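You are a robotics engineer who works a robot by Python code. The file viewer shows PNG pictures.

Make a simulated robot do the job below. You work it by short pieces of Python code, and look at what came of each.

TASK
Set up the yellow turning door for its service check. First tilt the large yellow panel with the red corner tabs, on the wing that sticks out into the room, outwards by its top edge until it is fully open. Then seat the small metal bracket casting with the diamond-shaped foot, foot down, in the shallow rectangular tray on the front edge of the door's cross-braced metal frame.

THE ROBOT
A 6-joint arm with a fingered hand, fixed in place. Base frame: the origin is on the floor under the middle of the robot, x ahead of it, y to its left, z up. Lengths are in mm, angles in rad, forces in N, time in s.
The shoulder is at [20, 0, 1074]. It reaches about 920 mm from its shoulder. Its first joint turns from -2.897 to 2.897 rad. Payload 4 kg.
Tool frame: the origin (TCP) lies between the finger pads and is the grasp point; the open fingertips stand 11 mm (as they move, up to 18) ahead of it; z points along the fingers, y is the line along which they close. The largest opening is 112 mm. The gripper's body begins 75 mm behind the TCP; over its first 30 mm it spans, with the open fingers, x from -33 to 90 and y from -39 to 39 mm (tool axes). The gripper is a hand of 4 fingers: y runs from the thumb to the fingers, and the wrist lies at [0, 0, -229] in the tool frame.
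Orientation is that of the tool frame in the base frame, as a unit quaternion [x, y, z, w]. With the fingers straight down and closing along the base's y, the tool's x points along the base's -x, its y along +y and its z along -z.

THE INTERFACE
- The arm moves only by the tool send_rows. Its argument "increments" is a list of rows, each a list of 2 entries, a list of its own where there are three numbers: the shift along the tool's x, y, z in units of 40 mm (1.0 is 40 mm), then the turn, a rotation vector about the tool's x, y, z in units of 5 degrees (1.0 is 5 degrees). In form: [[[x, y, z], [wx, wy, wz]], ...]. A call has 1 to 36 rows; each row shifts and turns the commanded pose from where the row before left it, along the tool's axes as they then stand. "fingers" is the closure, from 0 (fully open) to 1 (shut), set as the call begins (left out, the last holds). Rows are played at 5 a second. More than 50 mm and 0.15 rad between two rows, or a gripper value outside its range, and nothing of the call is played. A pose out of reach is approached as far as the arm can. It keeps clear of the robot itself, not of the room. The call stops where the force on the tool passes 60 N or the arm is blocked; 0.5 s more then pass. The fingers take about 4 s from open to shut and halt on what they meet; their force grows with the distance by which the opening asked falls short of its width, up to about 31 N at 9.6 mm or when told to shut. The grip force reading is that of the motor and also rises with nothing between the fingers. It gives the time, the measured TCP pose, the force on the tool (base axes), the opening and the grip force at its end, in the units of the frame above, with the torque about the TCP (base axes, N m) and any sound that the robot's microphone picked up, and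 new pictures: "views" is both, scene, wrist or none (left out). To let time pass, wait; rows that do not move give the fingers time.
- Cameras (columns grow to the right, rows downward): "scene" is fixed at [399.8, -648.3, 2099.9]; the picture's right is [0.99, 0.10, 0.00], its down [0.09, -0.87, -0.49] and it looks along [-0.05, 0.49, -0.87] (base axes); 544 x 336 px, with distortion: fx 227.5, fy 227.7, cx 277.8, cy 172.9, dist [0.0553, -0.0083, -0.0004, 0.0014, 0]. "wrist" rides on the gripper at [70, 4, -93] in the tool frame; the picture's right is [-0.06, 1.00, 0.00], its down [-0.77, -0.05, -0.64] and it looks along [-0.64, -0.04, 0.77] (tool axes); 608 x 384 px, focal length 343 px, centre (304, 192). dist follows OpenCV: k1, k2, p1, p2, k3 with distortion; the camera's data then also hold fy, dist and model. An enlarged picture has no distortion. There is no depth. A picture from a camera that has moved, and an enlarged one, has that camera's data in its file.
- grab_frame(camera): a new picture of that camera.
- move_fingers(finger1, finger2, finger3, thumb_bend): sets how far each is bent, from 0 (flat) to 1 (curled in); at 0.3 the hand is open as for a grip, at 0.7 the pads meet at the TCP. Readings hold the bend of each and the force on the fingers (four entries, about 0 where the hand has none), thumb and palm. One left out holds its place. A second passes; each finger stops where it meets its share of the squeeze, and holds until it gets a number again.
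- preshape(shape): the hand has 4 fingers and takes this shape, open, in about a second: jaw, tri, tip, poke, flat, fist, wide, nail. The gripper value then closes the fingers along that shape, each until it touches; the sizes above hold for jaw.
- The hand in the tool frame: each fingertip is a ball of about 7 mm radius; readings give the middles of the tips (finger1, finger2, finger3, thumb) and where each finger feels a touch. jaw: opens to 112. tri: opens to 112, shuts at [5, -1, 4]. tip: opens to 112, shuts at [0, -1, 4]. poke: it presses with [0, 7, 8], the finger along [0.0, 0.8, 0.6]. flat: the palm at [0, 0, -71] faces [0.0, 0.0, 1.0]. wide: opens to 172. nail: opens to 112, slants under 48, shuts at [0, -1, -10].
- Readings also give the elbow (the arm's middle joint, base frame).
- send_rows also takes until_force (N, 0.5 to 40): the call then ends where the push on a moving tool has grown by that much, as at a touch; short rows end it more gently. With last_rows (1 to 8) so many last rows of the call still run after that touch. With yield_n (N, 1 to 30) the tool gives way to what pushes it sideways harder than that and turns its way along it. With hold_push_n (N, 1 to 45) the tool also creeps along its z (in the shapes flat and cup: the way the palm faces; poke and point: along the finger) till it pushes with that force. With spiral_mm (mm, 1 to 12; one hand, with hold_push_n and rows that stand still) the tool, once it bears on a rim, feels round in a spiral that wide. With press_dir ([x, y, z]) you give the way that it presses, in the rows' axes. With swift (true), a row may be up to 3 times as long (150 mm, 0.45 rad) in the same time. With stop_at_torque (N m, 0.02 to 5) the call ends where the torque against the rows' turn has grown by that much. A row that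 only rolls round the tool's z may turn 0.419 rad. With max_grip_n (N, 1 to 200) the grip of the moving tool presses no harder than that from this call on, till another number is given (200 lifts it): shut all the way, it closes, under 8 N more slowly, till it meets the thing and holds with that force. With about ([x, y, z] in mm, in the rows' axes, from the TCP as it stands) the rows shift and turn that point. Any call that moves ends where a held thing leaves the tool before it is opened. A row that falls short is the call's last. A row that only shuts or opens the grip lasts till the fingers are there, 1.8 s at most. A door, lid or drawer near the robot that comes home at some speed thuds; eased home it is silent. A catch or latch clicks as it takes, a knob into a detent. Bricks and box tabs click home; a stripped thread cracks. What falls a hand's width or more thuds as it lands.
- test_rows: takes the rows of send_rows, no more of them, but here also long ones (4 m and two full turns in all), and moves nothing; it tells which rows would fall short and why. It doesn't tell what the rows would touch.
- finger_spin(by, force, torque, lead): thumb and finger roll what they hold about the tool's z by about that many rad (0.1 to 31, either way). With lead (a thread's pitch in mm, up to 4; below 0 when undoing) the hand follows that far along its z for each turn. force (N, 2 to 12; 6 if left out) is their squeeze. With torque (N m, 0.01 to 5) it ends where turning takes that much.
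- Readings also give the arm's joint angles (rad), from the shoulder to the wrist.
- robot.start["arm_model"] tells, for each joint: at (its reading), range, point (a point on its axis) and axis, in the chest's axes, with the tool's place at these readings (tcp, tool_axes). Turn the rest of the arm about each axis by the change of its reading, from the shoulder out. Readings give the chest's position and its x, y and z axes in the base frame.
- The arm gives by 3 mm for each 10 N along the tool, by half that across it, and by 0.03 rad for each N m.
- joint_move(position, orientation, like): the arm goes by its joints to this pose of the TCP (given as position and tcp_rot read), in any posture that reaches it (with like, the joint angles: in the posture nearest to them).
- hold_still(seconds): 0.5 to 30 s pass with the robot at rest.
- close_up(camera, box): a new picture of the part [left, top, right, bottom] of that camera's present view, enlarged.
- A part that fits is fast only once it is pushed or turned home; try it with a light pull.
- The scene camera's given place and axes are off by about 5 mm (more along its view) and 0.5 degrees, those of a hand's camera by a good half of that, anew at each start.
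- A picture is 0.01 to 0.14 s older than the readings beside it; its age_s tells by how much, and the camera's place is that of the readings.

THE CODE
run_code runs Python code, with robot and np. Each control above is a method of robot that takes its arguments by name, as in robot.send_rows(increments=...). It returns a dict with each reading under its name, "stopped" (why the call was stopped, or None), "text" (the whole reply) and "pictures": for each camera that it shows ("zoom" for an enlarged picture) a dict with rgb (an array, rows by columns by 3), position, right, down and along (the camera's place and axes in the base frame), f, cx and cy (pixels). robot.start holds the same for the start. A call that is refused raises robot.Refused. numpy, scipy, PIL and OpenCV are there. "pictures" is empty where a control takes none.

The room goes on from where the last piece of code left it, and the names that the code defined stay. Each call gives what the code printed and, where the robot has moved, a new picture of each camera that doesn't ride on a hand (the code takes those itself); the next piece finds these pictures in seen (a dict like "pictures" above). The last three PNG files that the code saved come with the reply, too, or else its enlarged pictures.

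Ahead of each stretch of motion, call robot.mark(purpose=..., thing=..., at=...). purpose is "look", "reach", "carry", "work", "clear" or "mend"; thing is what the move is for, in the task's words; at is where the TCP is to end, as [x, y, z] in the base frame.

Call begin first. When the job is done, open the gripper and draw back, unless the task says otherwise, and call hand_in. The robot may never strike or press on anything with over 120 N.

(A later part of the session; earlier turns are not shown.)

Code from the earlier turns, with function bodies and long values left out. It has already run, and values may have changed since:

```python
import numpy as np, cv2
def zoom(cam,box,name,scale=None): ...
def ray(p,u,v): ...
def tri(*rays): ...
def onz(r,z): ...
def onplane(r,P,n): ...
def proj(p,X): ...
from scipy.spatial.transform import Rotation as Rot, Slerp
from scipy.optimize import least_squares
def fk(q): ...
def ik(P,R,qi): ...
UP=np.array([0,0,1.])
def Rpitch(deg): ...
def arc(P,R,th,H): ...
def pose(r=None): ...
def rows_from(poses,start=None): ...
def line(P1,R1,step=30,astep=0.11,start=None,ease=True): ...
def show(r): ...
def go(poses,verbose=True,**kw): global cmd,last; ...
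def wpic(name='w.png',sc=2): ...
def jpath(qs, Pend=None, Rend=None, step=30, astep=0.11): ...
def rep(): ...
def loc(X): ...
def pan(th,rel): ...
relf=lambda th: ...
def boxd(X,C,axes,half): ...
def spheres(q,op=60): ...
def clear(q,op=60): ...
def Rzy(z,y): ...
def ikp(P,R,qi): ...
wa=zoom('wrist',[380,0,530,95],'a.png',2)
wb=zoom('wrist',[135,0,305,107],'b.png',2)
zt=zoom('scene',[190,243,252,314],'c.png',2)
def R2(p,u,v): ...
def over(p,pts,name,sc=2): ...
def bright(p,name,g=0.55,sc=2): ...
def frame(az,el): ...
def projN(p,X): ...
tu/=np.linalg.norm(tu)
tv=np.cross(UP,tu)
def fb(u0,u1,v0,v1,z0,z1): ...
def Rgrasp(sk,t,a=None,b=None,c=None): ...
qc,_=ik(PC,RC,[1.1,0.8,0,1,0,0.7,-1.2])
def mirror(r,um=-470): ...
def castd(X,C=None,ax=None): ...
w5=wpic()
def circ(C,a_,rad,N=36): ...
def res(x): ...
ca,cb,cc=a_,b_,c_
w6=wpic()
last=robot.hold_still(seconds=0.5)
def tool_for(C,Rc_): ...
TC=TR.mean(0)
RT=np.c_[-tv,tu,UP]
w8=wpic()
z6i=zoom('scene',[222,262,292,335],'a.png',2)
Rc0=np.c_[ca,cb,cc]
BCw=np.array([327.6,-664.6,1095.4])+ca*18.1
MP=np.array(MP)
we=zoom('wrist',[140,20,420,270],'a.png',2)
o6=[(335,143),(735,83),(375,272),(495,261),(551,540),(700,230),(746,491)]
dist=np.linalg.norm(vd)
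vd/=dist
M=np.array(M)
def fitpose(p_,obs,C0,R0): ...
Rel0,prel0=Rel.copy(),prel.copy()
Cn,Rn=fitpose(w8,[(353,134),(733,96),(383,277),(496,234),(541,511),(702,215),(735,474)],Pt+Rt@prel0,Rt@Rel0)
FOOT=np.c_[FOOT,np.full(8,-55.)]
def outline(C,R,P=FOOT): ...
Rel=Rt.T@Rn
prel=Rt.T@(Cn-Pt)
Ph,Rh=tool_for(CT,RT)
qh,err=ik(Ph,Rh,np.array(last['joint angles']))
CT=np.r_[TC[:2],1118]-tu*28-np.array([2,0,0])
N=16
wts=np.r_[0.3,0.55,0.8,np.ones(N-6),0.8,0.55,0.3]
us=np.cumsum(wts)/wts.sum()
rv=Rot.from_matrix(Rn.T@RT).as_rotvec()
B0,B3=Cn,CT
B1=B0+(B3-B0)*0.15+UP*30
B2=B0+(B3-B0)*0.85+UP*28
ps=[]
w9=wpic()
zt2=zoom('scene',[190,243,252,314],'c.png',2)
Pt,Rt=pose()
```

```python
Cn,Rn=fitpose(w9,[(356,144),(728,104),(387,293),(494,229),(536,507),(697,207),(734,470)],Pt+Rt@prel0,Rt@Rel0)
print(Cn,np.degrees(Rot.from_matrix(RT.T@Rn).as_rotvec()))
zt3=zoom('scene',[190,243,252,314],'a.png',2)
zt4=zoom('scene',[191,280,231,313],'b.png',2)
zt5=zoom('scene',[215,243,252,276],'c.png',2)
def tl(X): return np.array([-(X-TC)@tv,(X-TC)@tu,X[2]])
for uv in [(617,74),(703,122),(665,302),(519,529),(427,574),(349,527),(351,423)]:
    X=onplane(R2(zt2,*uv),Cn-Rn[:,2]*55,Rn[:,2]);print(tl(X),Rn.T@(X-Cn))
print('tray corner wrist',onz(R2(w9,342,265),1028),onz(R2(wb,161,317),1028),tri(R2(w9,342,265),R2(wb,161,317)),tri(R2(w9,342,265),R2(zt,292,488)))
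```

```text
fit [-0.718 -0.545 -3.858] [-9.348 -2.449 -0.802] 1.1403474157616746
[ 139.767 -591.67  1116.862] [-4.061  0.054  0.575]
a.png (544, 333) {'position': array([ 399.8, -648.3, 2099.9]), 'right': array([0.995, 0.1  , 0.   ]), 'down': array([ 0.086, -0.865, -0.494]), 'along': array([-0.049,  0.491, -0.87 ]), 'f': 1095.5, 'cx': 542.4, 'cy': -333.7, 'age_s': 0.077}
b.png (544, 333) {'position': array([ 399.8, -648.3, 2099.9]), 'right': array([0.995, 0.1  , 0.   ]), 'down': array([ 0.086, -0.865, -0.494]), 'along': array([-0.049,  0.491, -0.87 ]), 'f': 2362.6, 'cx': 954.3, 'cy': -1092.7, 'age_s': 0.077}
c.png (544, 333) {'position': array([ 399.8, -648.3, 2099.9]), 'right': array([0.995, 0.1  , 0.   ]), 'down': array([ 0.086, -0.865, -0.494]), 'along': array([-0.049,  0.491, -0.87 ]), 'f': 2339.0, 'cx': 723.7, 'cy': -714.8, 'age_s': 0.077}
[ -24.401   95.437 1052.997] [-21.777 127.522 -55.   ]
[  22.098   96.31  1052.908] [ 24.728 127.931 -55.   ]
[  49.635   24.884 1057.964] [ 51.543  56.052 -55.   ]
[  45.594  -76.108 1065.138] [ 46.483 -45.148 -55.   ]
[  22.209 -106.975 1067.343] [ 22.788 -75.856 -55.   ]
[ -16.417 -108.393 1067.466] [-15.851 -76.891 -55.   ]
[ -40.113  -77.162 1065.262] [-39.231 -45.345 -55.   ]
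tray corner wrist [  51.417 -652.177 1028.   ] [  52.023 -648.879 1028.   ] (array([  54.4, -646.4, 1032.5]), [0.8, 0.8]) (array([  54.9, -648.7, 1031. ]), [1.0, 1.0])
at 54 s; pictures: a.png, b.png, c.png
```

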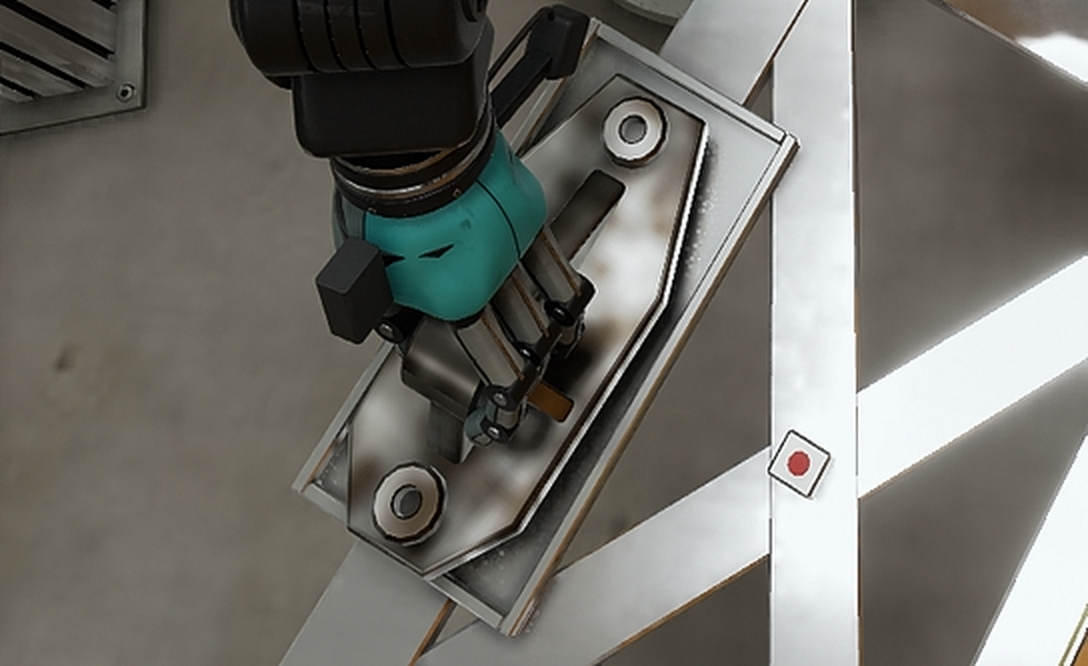

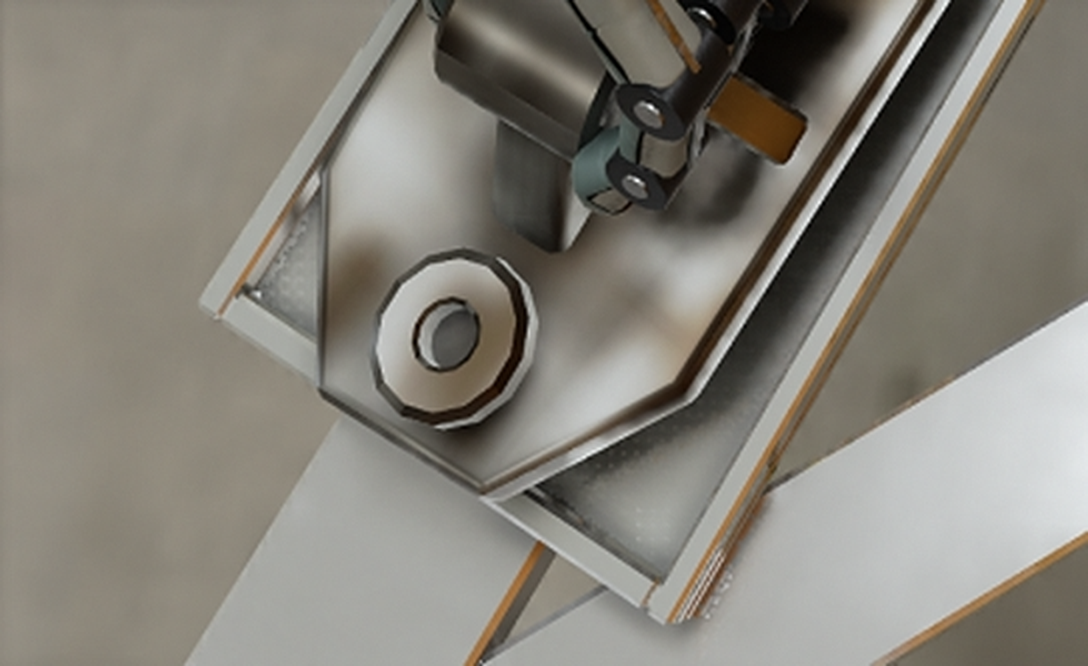

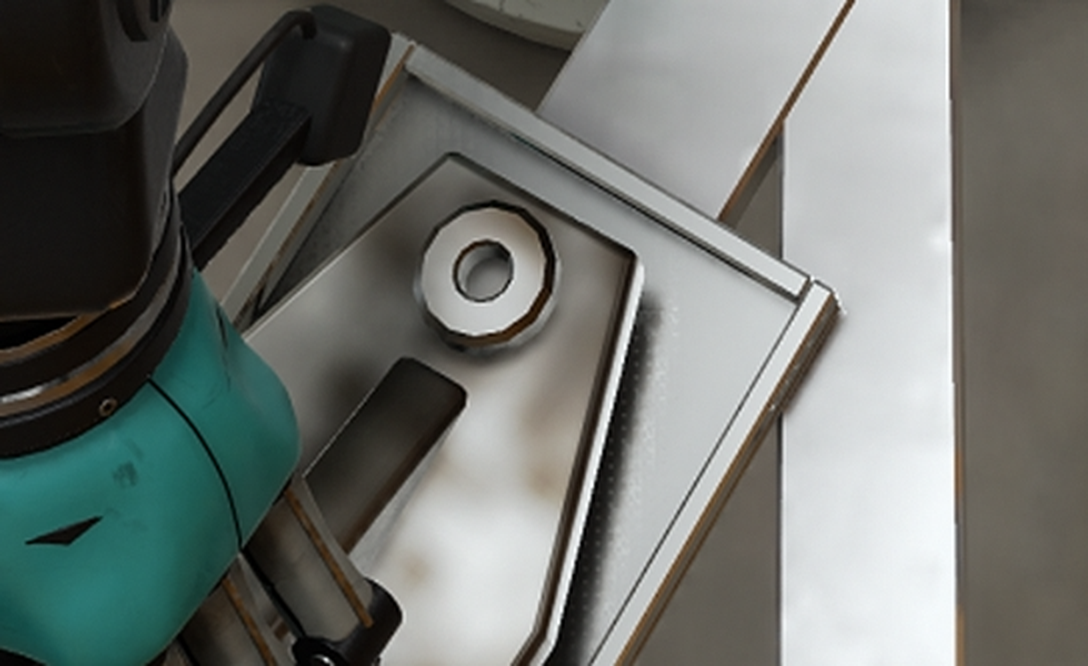

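```python
ZR=1031
TI=np.array([onz(R2(p_,*uv),ZR) for p_,uv in [(zt4,(240,295)),(zt4,(660,583)),(zt5,(797,302)),(zt5,(408,72))]])
TC=TI.mean(0);print([tl(X) for X in TI])
FC=np.array([onplane(R2(p_,*uv),Cn-Rn[:,2]*56,Rn[:,2]) for p_,uv in [(zt4,(323,172)),(zt4,(318,388)),(zt4,(482,497)),(zt4,(686,395)),(zt5,(548,645)),(zt5,(637,255)),(zt5,(447,152))]])
for X in FC: print(tl(X))
FL=(FC-Cn)@Rn;print(FL)
fm=(FL[1]+FL[2]+FL[0]+FL[3])/4;nm=(FL[5]+FL[6])/2;print('axis yaw',np.degrees(np.arctan2(-(nm-fm)[0],(nm-fm)[1])))
fcen=(FL[1]+FL[2]+FL[5]+FL[6])/4;print(fcen,tl(Cn+Rn@fcen))
```

```text
[array([ -52.802, -106.725, 1031.   ]), array([  50.635, -108.016, 1031.   ]), array([  52.128,  107.06 , 1031.   ]), array([ -49.96 ,  107.681, 1031.   ])]
[ -42.056  -77.998 1064.344]
[ -19.353 -108.163 1066.473]
[  19.403 -108.135 1066.449]
[  43.232  -76.087 1064.159]
[  47.618   24.181 1057.037]
[  20.89    97.367 1051.855]
[ -26.918   95.937 1051.985]
[[-39.408 -46.464 -56.   ]
 [-17.012 -76.931 -56.   ]
 [ 21.743 -77.292 -56.   ]
 [ 45.894 -45.404 -56.   ]
 [ 51.292  55.068 -56.   ]
 [ 25.304 128.702 -56.   ]
 [-22.516 127.749 -56.   ]]
axis yaw 0.42570116865309465
[  1.88   25.557 -56.   ] [  -1.494   -5.749 1059.19 ]
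at 54 s; pictures: none, as the robot has not moved
```

```python
Rel=Rt.T@Rn;prel=Rt.T@(Cn-Pt);cmd=[Pt.copy(),Rt.copy()]
RT2=Rot.from_rotvec([0,0,np.radians(-0.9)]).as_matrix()@RT
CT=np.r_[TC[:2],0]-RT2@fcen;CT[2]=1103
ps=line(*tool_for(CT,RT2),step=5,astep=0.025)
r=go(ps)
w10=wpic()
zt4=zoom('scene',[191,280,231,313],'b.png',2)
zt5=zoom('scene',[215,245,252,278],'c.png',2)
```

```text
clock: 56.0
position: [141.5, -590.6, 1102.6]
tcp_rot: [0.791, 0.569, -0.099, 0.201]
wrist_force: [0.7, 0.6, -10.1]
moment: [-0.2, 0.1, 0.01]
width: 28.6
grip_force: 31.6
shape: jaw
bend: [0.6, 0.64, 0.61, 0.57]
finger forces: [10.9, 13.2, 9.6, 0.0, 29.6, 0.0]
fingertips: [[19.0, 20.0, 3.9], [-0.3, 14.2, 4.7], [-18.2, 18.8, 5.0], [-0.2, -25.7, 1.4]]
touch: [[18.8, 15.7, 3.3], [1.9, 14.2, 11.3], [-19.2, 15.6, 3.9], [0.0, -21.0, 4.1]]
joint angles: [1.356, 0.483, 0.0, 1.518, 0.03, 0.688, -1.056]
elbow: [64.0, -207.1, 1400.1]
joints allow a turn about the tool's z of: [4.014, -1.92]
chest position: [0.7, 0.6, 1074.6]
chest axes: [[1.0, 0.0, 0.0], [0.0, 1.0, 0.0002], [0.0, -0.0002, 1.0]]
b.png (544, 333) {'position': array([ 399.8, -648.3, 2099.9]), 'right': array([0.995, 0.1  , 0.   ]), 'down': array([ 0.086, -0.865, -0.494]), 'along': array([-0.049,  0.491, -0.87 ]), 'f': 2362.6, 'cx': 954.3, 'cy': -1092.7, 'age_s': 0.088}
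c.png (544, 333) {'position': array([ 399.8, -648.3, 2099.9]), 'right': array([0.995, 0.1  , 0.   ]), 'down': array([ 0.086, -0.865, -0.494]), 'along': array([-0.049,  0.491, -0.87 ]), 'f': 2339.0, 'cx': 723.7, 'cy': -734.7, 'age_s': 0.088}
at 56 s; pictures: scene, w.png, b.png, c.png
```

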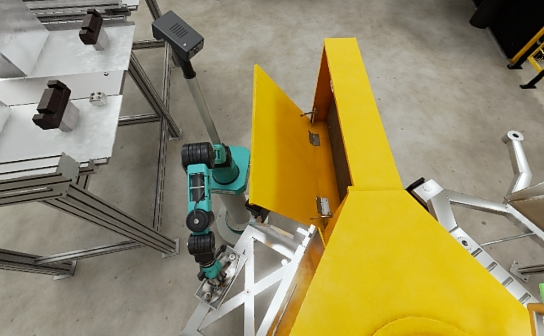

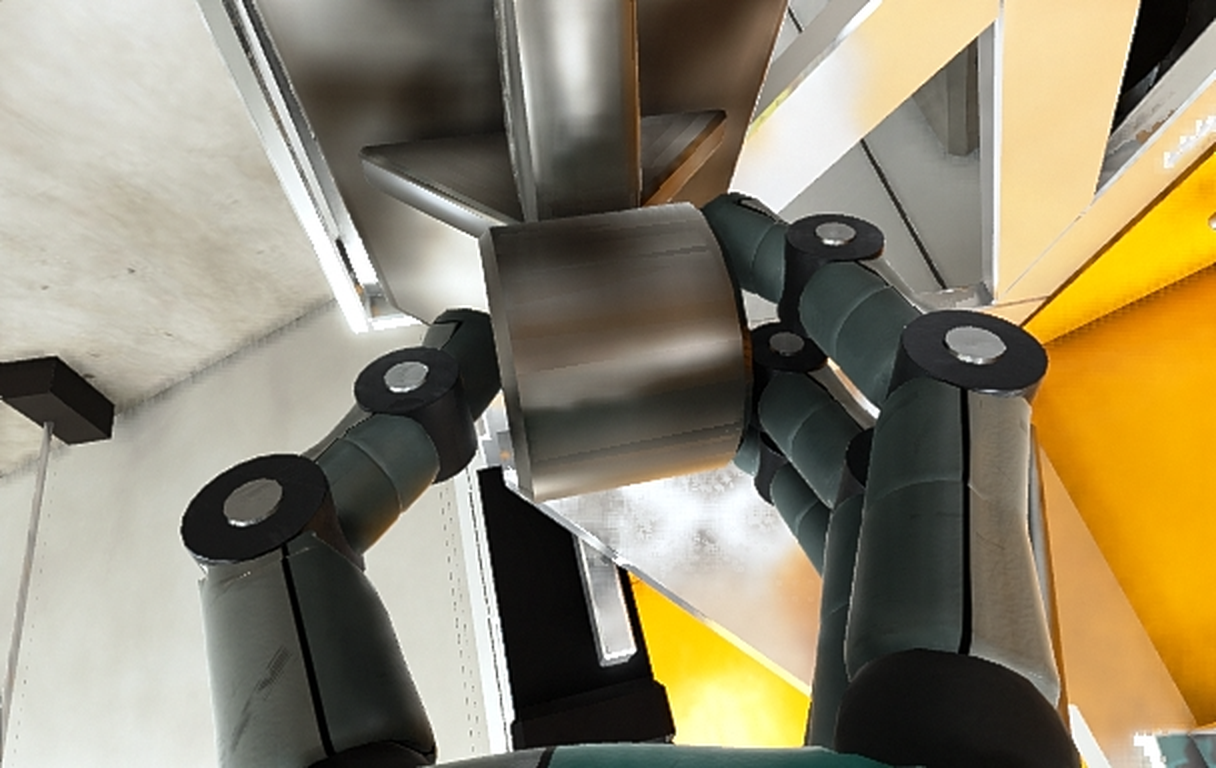

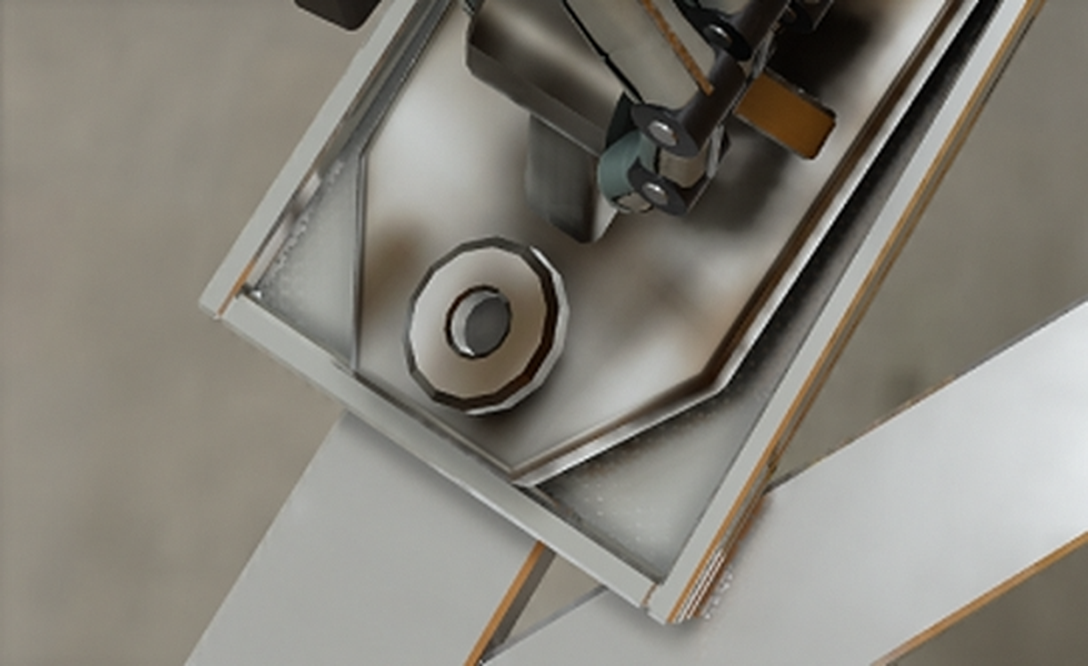

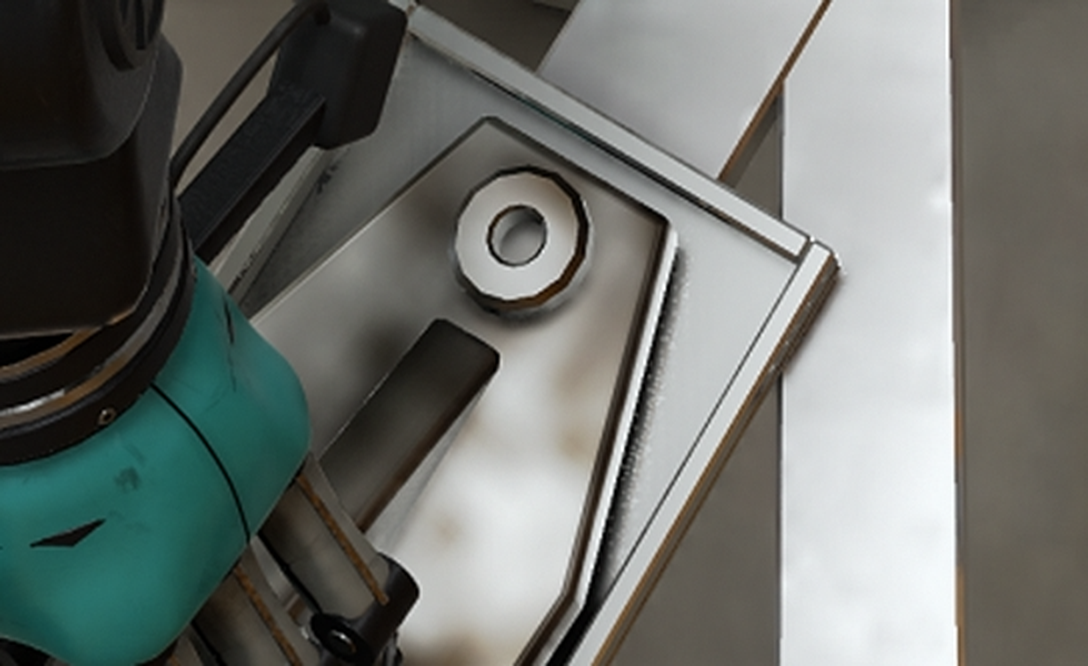

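```python
Pt,Rt=pose()
Cn,Rn=fitpose(w10,[(361,151),(726,112),(393,304),(492,226),(533,503),(694,202),(732,465)],Pt+Rt@prel0,Rt@Rel0)
print(Cn,np.degrees(Rot.from_matrix(RT2.T@Rn).as_rotvec()))
FC=np.array([onplane(R2(p_,*uv),Cn-Rn[:,2]*56,Rn[:,2]) for p_,uv in [(zt4,(360,152)),(zt4,(355,372)),(zt4,(517,481)),(zt4,(716,377)),(zt5,(573,598)),(zt5,(668,220)),(zt5,(486,116))]])
for X in FC: print(tl(X))
FL=(FC-Cn)@Rn;fcen=(FL[1]+FL[2]+FL[5]+FL[6])/4;print(fcen,tl(Cn+Rn@fcen),cmd[0],Pt)
```

```text
fit [-1.905 -0.62  -3.183] [-12.241  -2.532  -0.177] 1.5197849059753292
[ 140.396 -589.495 1103.181] [-2.877 -0.574  0.742]
[ -42.159  -73.071 1049.154]
[ -18.85  -104.47  1050.958]
[  20.251 -104.631 1051.34 ]
[  43.639  -72.101 1049.926]
[  48.981   27.826 1044.946]
[  24.887  100.488 1041.058]
[ -22.049  100.109 1040.628]
[  3.778  25.774 -56.   ] [   1.06    -2.126 1045.996] [ 140.973 -591.778 1103.139] [ 141.5 -590.6 1102.6]
at 56 s; pictures: none, as the robot has not moved
```

```python
P0,R0=cmd[0].copy(),cmd[1].copy()
ps=[]
for i,d in enumerate([1.5,4,7,10,12.5,14.5,16.5,18,19.5,21,22.5,24,25.5]):
    k=min(1,(i+1)/3)
    ps.append((P0-UP*d+tv*0.5*k+tu*0.5*k,Rot.from_rotvec(-tv*np.radians(3.0*k)).as_matrix()@R0))
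r=go(ps,until_force=10)
w11=wpic()
zt4=zoom('scene',[191,280,231,313],'b.png',2)
zt5=zoom('scene',[215,247,252,280],'c.png',2)
```

```text
clock: 58.4
position: [140.0, -589.1, 1089.4]
tcp_rot: [0.798, 0.569, -0.077, 0.183]
wrist_force: [-0.6, 1.6, -7.3]
moment: [-0.04, 0.11, -0.02]
width: 28.7
grip_force: 30.9
shape: jaw
bend: [0.61, 0.65, 0.61, 0.57]
finger forces: [11.8, 11.9, 9.2, 0.0, 31.1, 0.0]
fingertips: [[19.0, 20.0, 3.9], [-0.4, 14.3, 4.1], [-18.2, 18.8, 5.0], [-0.2, -25.7, 1.4]]
touch: [[19.0, 16.7, 4.1], [0.2, 14.3, 10.6], [-18.8, 15.4, 3.9], [0.3, -21.8, 3.7]]
joint angles: [1.374, 0.515, 0.0, 1.494, -0.014, 0.735, -1.033]
elbow: [63.2, -218.7, 1393.6]
joints allow a turn about the tool's z of: [4.014, -1.92]
chest position: [0.7, 0.7, 1074.6]
chest axes: [[1.0, 0.0, 0.0], [0.0, 1.0, 0.0001], [0.0, -0.0001, 1.0]]
stopped in row 10: the force on the tool changed by as much as was asked; the commanded pose now lies on the row's line, as far along as the tool got
b.png (544, 333) {'position': array([ 399.8, -648.3, 2099.9]), 'right': array([0.995, 0.1  , 0.   ]), 'down': array([ 0.086, -0.865, -0.494]), 'along': array([-0.049,  0.491, -0.87 ]), 'f': 2362.6, 'cx': 954.3, 'cy': -1092.7, 'age_s': 0.093}
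c.png (544, 333) {'position': array([ 399.8, -648.3, 2099.9]), 'right': array([0.995, 0.1  , 0.   ]), 'down': array([ 0.086, -0.865, -0.494]), 'along': array([-0.049,  0.491, -0.87 ]), 'f': 2339.0, 'cx': 723.7, 'cy': -754.7, 'age_s': 0.093}
at 58 s; pictures: scene, w.png, b.png, c.png
```

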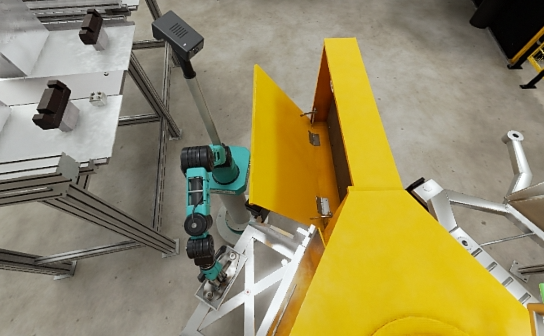

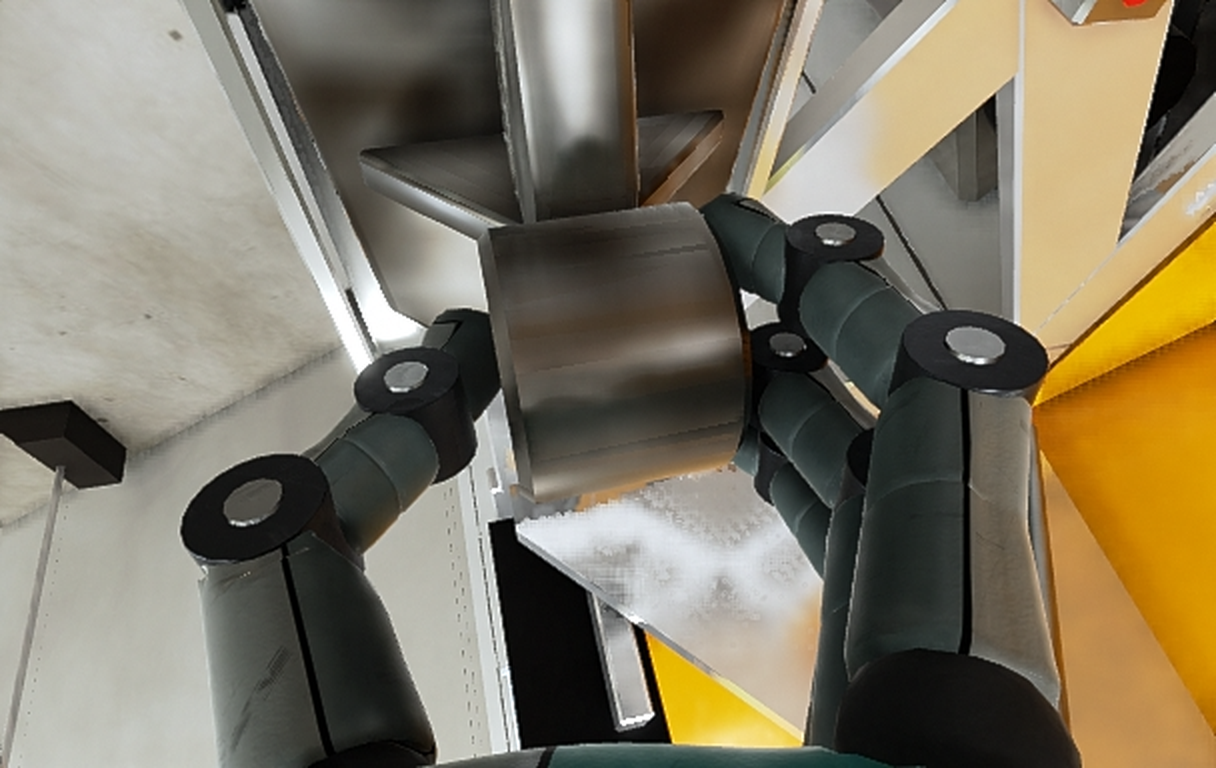

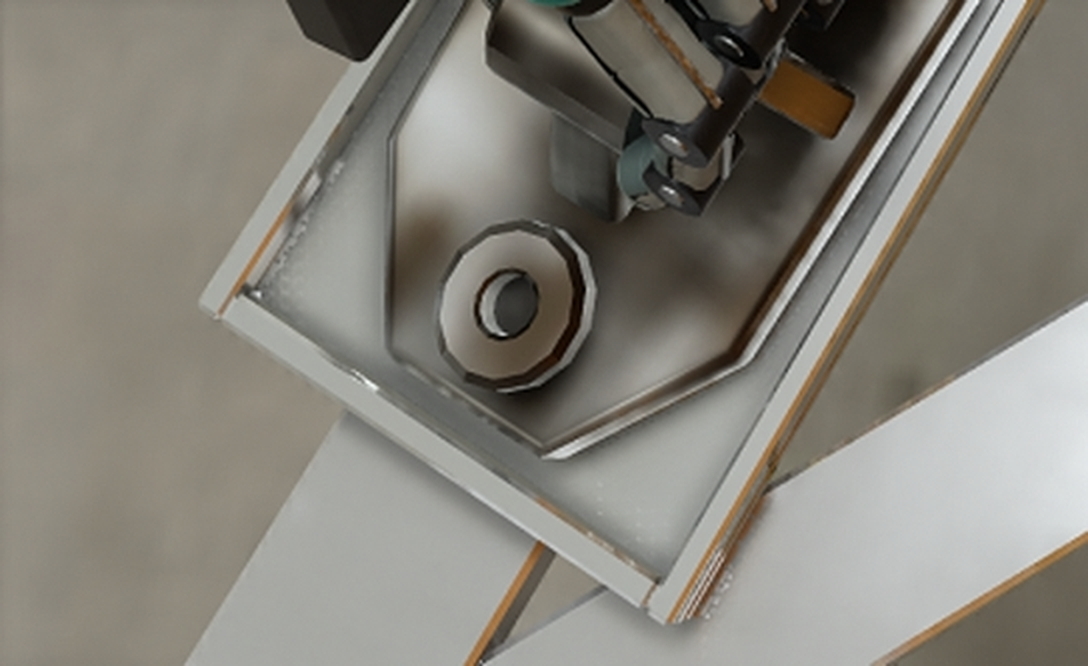

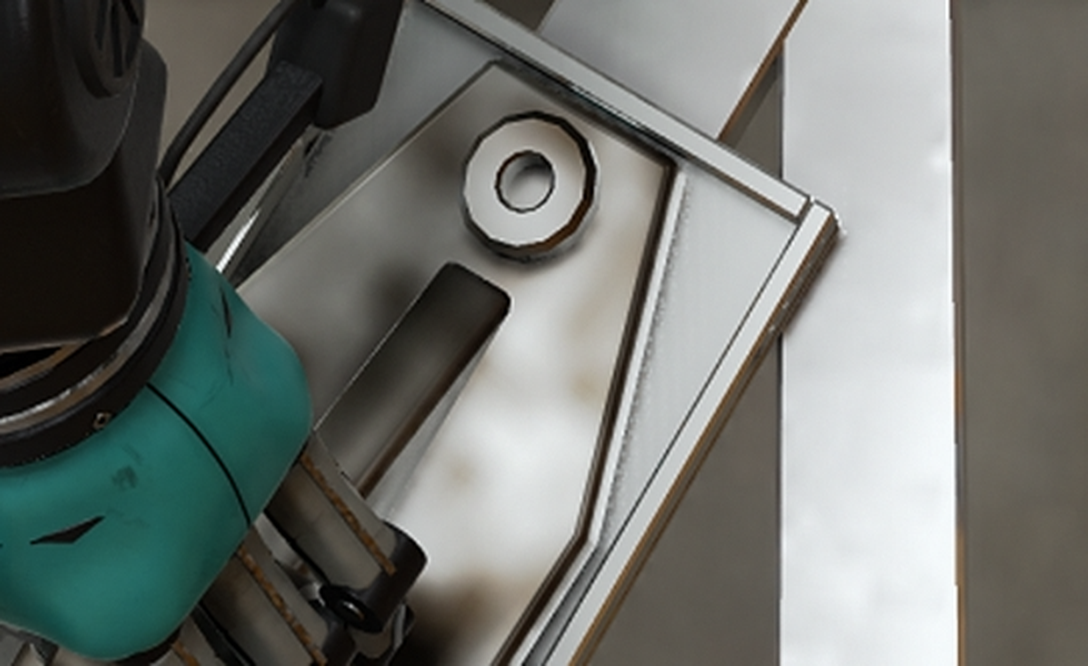

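```python
P0,R0=cmd[0].copy(),cmd[1].copy()
r=go([(P0-UP*1.5,R0),(P0-UP*3,R0)])
w11=wpic()
zt4=zoom('scene',[191,280,231,313],'b.png',2)
zt5=zoom('scene',[215,247,252,280],'c.png',2)
```

```text
clock: 59.0
position: [140.1, -589.3, 1089.2]
tcp_rot: [0.797, 0.57, -0.078, 0.184]
wrist_force: [0.6, -0.3, 0.1]
moment: [-0.11, 0.08, 0.01]
width: 28.7
grip_force: 31.0
shape: jaw
bend: [0.61, 0.64, 0.61, 0.57]
finger forces: [11.9, 12.6, 9.5, 0.0, 31.0, 0.0]
fingertips: [[19.0, 20.0, 3.9], [-0.4, 14.3, 4.1], [-18.2, 18.8, 5.0], [-0.2, -25.7, 1.4]]
touch: [[18.7, 16.4, 3.9], [0.0, 13.8, 10.2], [-19.3, 16.0, 4.4], [-1.3, -22.4, 4.3]]
joint angles: [1.375, 0.513, 0.0, 1.499, -0.014, 0.726, -1.031]
elbow: [61.2, -219.0, 1394.9]
joints allow a turn about the tool's z of: [4.014, -1.92]
chest position: [0.7, 0.8, 1074.6]
chest axes: [[1.0, 0.0, 0.0], [0.0, 1.0, 0.0], [0.0, 0.0, 1.0]]
b.png (544, 333) {'position': array([ 399.8, -648.3, 2099.9]), 'right': array([0.995, 0.1  , 0.   ]), 'down': array([ 0.086, -0.865, -0.494]), 'along': array([-0.049,  0.491, -0.87 ]), 'f': 2362.6, 'cx': 954.3, 'cy': -1092.7, 'age_s': 0.094}
c.png (544, 333) {'position': array([ 399.8, -648.3, 2099.9]), 'right': array([0.995, 0.1  , 0.   ]), 'down': array([ 0.086, -0.865, -0.494]), 'along': array([-0.049,  0.491, -0.87 ]), 'f': 2339.0, 'cx': 723.7, 'cy': -754.7, 'age_s': 0.094}
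at 59 s; pictures: scene, w.png, b.png, c.png
```

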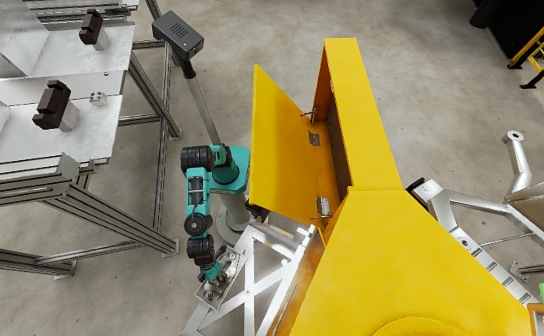

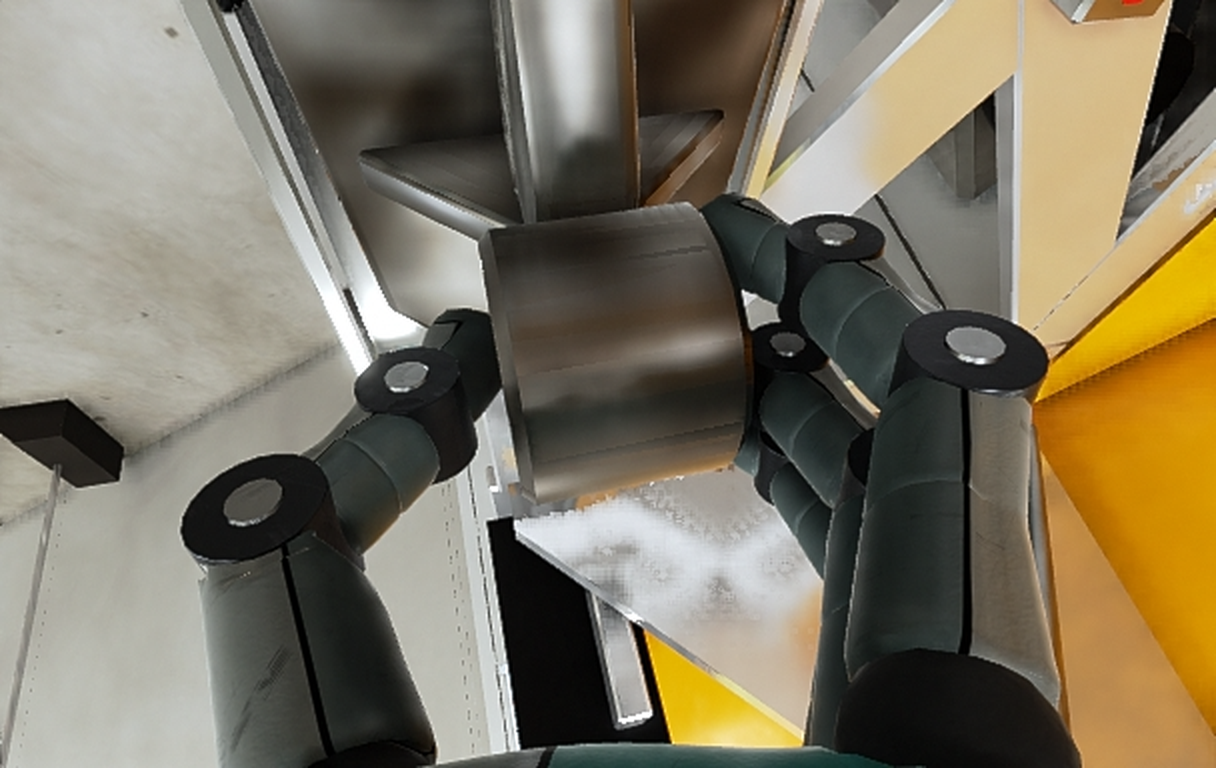

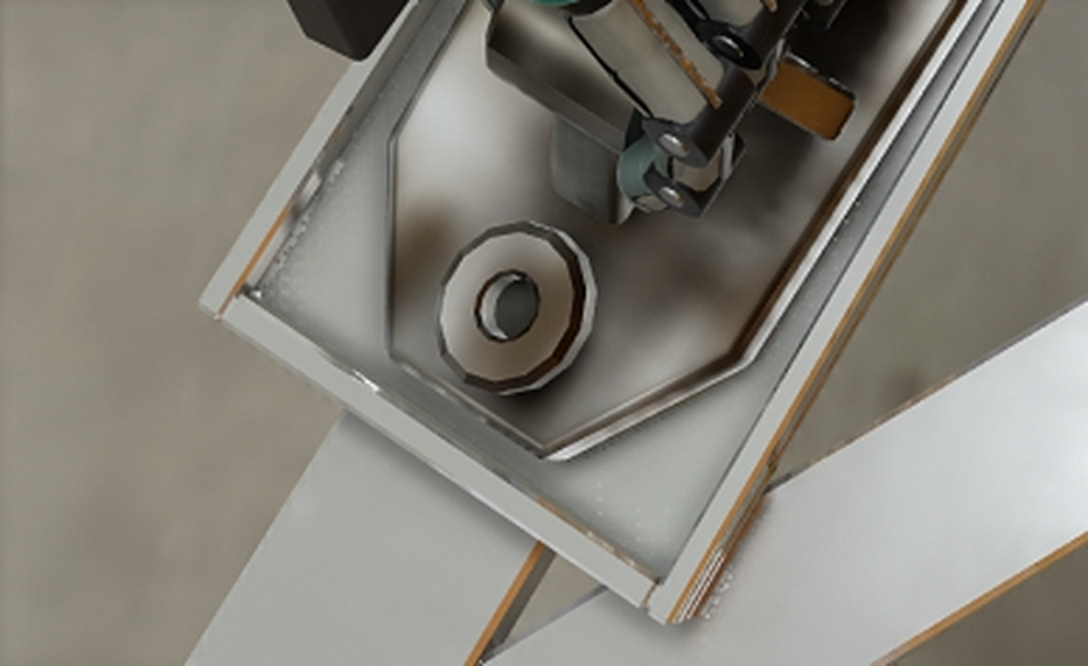

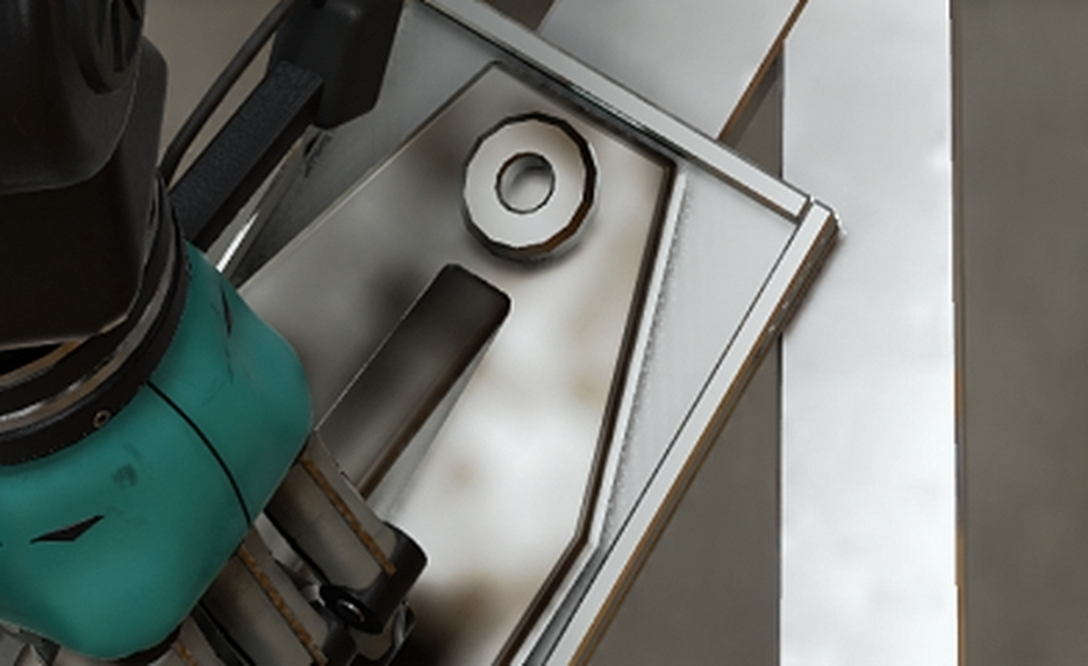

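```python
P0,R0=cmd[0].copy(),cmd[1].copy()
B0=P0;B1=P0-R0[:,2]*90;B2=P0-R0[:,2]*110+UP*50+np.array([-45,0,0])
wts=np.array([0.25,0.5,0.8,1,1,1,1,0.8,0.5,0.25]);us=np.cumsum(wts)/wts.sum()
ps=[((1-u)**2*B0+2*u*(1-u)*B1+u*u*B2,R0) for u in us]
Cs=Cn.copy();Cs[2]=1089.5
q=np.array(last['joint angles']);mins=[]
for p_,r_ in ps:
    q,err=ik(p_,r_,q);S=spheres(q,62);mins.append(clear(q,112)['panel']);print(p_.round(),q.round(2),clear(q,112),int((castd(S[:,:3],Cs,tuple(RT2.T))-S[:,3]).min()))
t=robot.test_rows(increments=rows_from(ps))['text'];print(t)
assert min(mins)>50 and t.startswith('every')
robot.mark(purpose='clear',thing='small metal bracket casting with the diamond-shaped foot',at=B2.tolist())
r=go([(P0,R0)]*5+ps,fingers=0.0)
w12=wpic()
zt6=zoom('scene',[190,243,252,314],'b.png',2)
zs2=zoom('scene',[296,100,330,130],'a.png',2)
```

```text
[ 139. -587. 1092.] [ 1.38  0.5   0.    1.5  -0.01  0.74 -1.03] {'panel': 132, 'wing': 421, 'rail': 215, 'gusset': 160, 'gusset2': 242, 'block': 156} 7
[ 138. -582. 1104.] [ 1.38  0.48  0.    1.5  -0.01  0.76 -1.03] {'panel': 129, 'wing': 421, 'rail': 212, 'gusset': 159, 'gusset2': 243, 'block': 160} 5
[ 135. -575. 1122.] [ 1.38  0.45  0.    1.49 -0.02  0.8  -1.03] {'panel': 127, 'wing': 423, 'rail': 207, 'gusset': 158, 'gusset2': 245, 'block': 155} 9
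[ 129. -568. 1144.] [ 1.39  0.42  0.    1.47 -0.02  0.85 -1.04] {'panel': 128, 'wing': 425, 'rail': 203, 'gusset': 161, 'gusset2': 247, 'block': 150} 29
[ 123. -562. 1166.] [ 1.4   0.39  0.    1.45 -0.03  0.91 -1.04] {'panel': 132, 'wing': 429, 'rail': 202, 'gusset': 169, 'gusset2': 250, 'block': 151} 51
[ 114. -556. 1187.] [ 1.42  0.36  0.    1.42 -0.05  0.96 -1.04] {'panel': 140, 'wing': 434, 'rail': 205, 'gusset': 180, 'gusset2': 255, 'block': 155} 66
[ 104. -552. 1207.] [ 1.44  0.34  0.    1.38 -0.07  1.02 -1.05] {'panel': 150, 'wing': 441, 'rail': 211, 'gusset': 195, 'gusset2': 262, 'block': 164} 82
[  95. -549. 1223.] [ 1.47  0.33  0.    1.34 -0.09  1.06 -1.04] {'panel': 158, 'wing': 449, 'rail': 219, 'gusset': 208, 'gusset2': 269, 'block': 174} 94
[  89. -548. 1233.] [ 1.48  0.33  0.    1.32 -0.11  1.09 -1.04] {'panel': 160, 'wing': 454, 'rail': 224, 'gusset': 218, 'gusset2': 274, 'block': 181} 102
[  86. -547. 1238.] [ 1.49  0.33  0.    1.31 -0.12  1.11 -1.04] {'panel': 162, 'wing': 457, 'rail': 227, 'gusset': 223, 'gusset2': 276, 'block': 185} 106
every row is in reach
fingertips at the last pose, as now bent (base frame): [[112.0, -538.0, 1230.0], [99.0, -552.0, 1236.0], [98.0, -571.0, 1242.0], [62.0, -540.0, 1229.0]]
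clock: 65.0
position: [85.8, -547.1, 1237.6]
tcp_rot: [0.797, 0.569, -0.078, 0.188]
wrist_force: [0.5, -0.3, -0.2]
moment: [0.03, -0.01, 0.0]
width: 112.2
grip_force: 0.0
shape: jaw
bend: [0.29, 0.3, 0.3, 0.27]
finger forces: [0.0, 0.0, 0.1, 0.0, 0.0, 0.1]
fingertips: [[19.2, 63.2, 4.8], [-0.3, 62.6, 5.0], [-19.1, 62.8, 4.9], [0.3, -64.4, 3.3]]
joint angles: [1.494, 0.321, 0.0, 1.318, -0.131, 1.094, -1.033]
elbow: [31.4, -155.2, 1429.9]
joints allow a turn about the tool's z of: [4.014, -1.92]
chest position: [0.7, 0.8, 1074.6]
chest axes: [[1.0, 0.0, 0.0], [0.0, 1.0, 0.0], [0.0, 0.0, 1.0]]
b.png (544, 333) {'position': array([ 399.8, -648.3, 2099.9]), 'right': array([0.995, 0.1  , 0.   ]), 'down': array([ 0.086, -0.865, -0.494]), 'along': array([-0.049,  0.491, -0.87 ]), 'f': 1095.5, 'cx': 542.4, 'cy': -333.7, 'age_s': 0.081}
a.png (544, 333) {'position': array([ 399.8, -648.3, 2099.9]), 'right': array([0.995, 0.1  , 0.   ]), 'down': array([ 0.086, -0.865, -0.494]), 'along': array([-0.049,  0.491, -0.87 ]), 'f': 2549.3, 'cx': -119.9, 'cy': 810.6, 'age_s': 0.081}
at 65 s; pictures: scene, w.png, b.png, a.png
```

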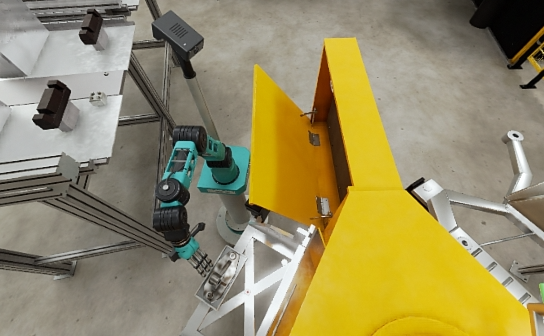

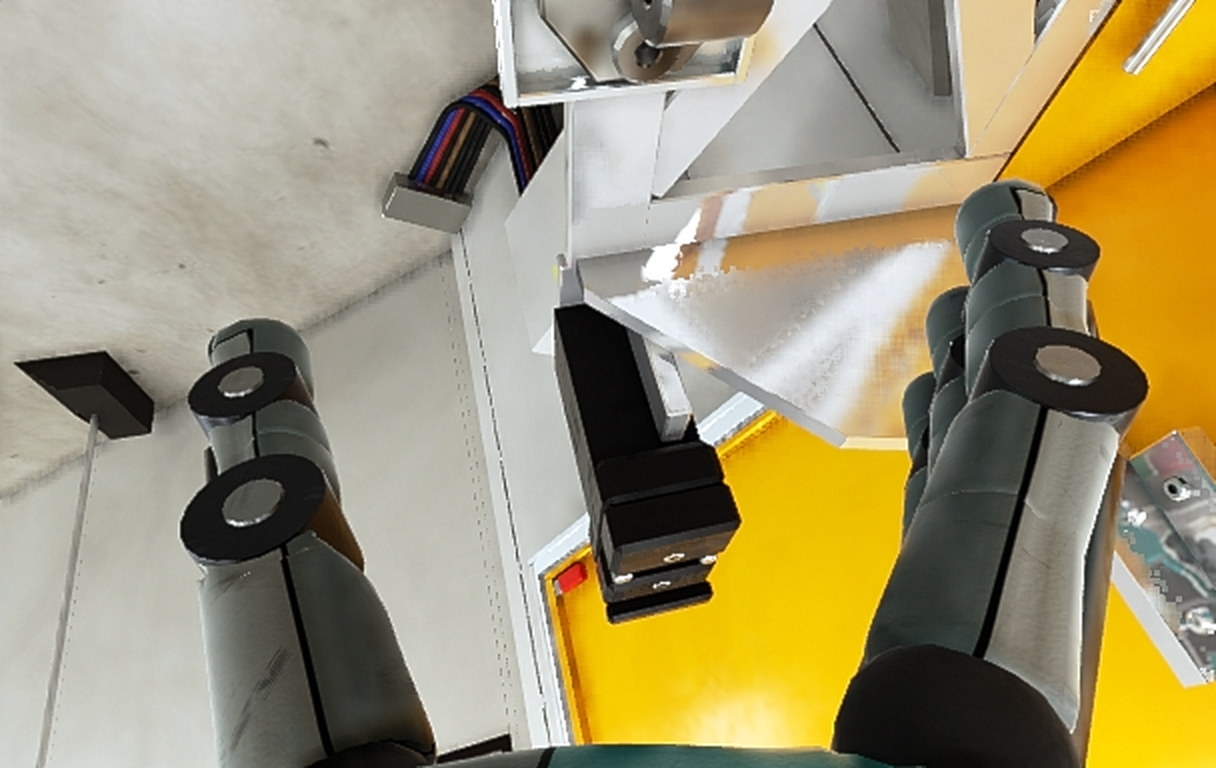

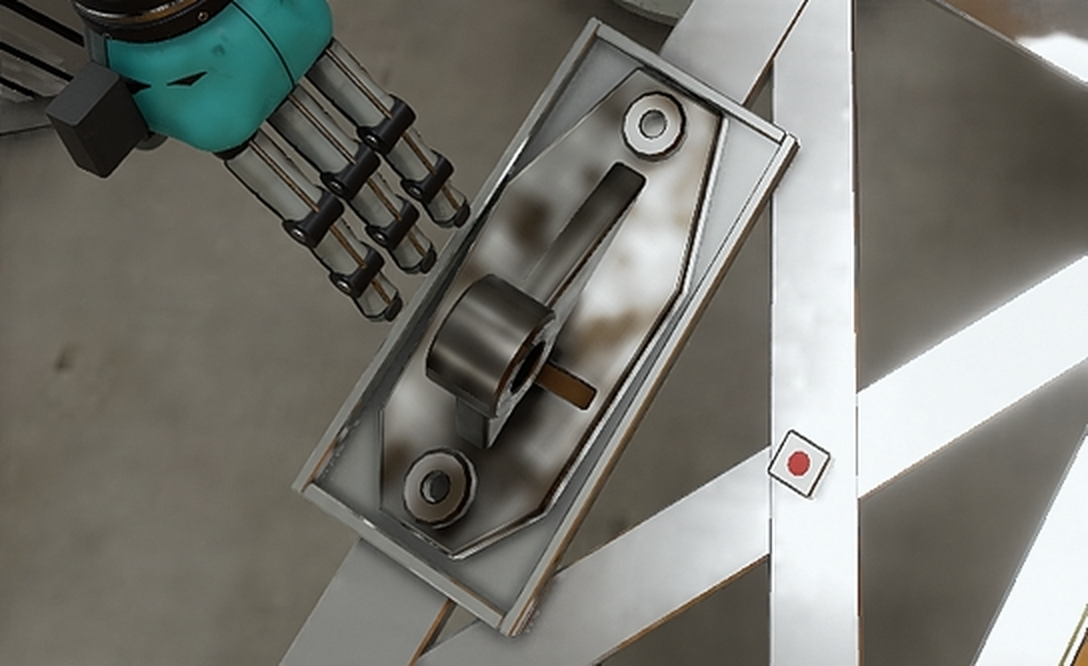

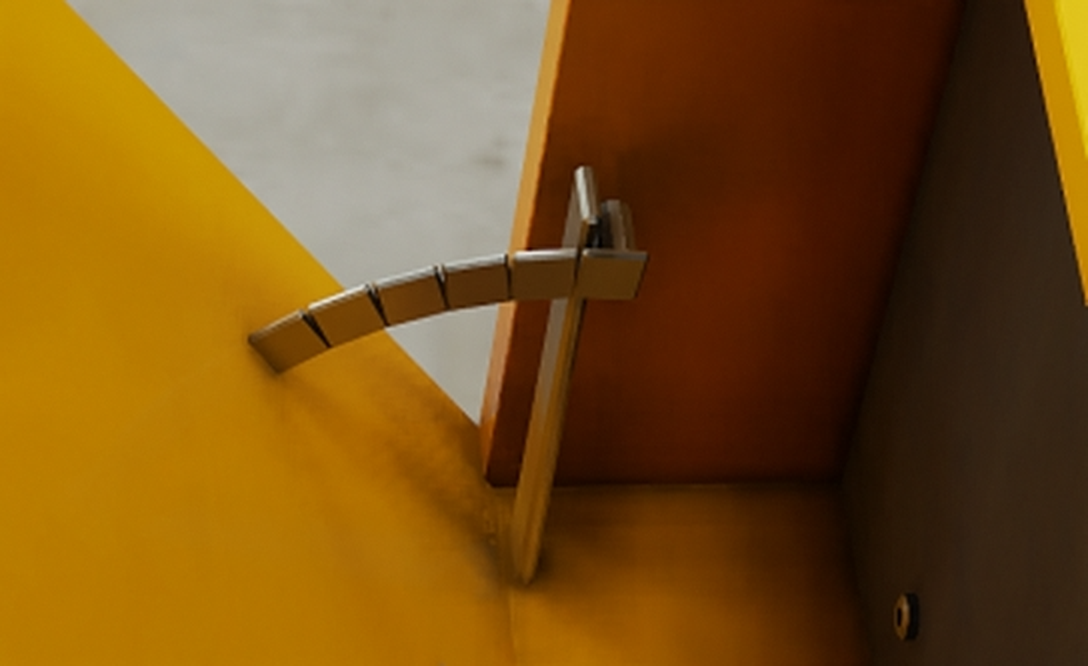

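```python
za=zoom('scene',[212,247,248,280],'a.png',2)
zb=zoom('wrist',[235,0,395,80],'b.png',2)
```

```text
a.png (544, 333) {'position': array([ 399.8, -648.3, 2099.9]), 'right': array([0.995, 0.1  , 0.   ]), 'down': array([ 0.086, -0.865, -0.494]), 'along': array([-0.049,  0.491, -0.87 ]), 'f': 2339.0, 'cx': 759.4, 'cy': -754.7, 'age_s': 0.081}
b.png (608, 384) {'position': array([ 107.1, -452.4, 1299.9]), 'right': array([ 0.913, -0.337,  0.232]), 'down': array([-0.364, -0.41 ,  0.837]), 'along': array([-0.187, -0.848, -0.496]), 'f': 1304.1, 'cx': 262.2, 'cy': 729.6, 'age_s': 0.1}
at 65 s; pictures: a.png, b.png
```

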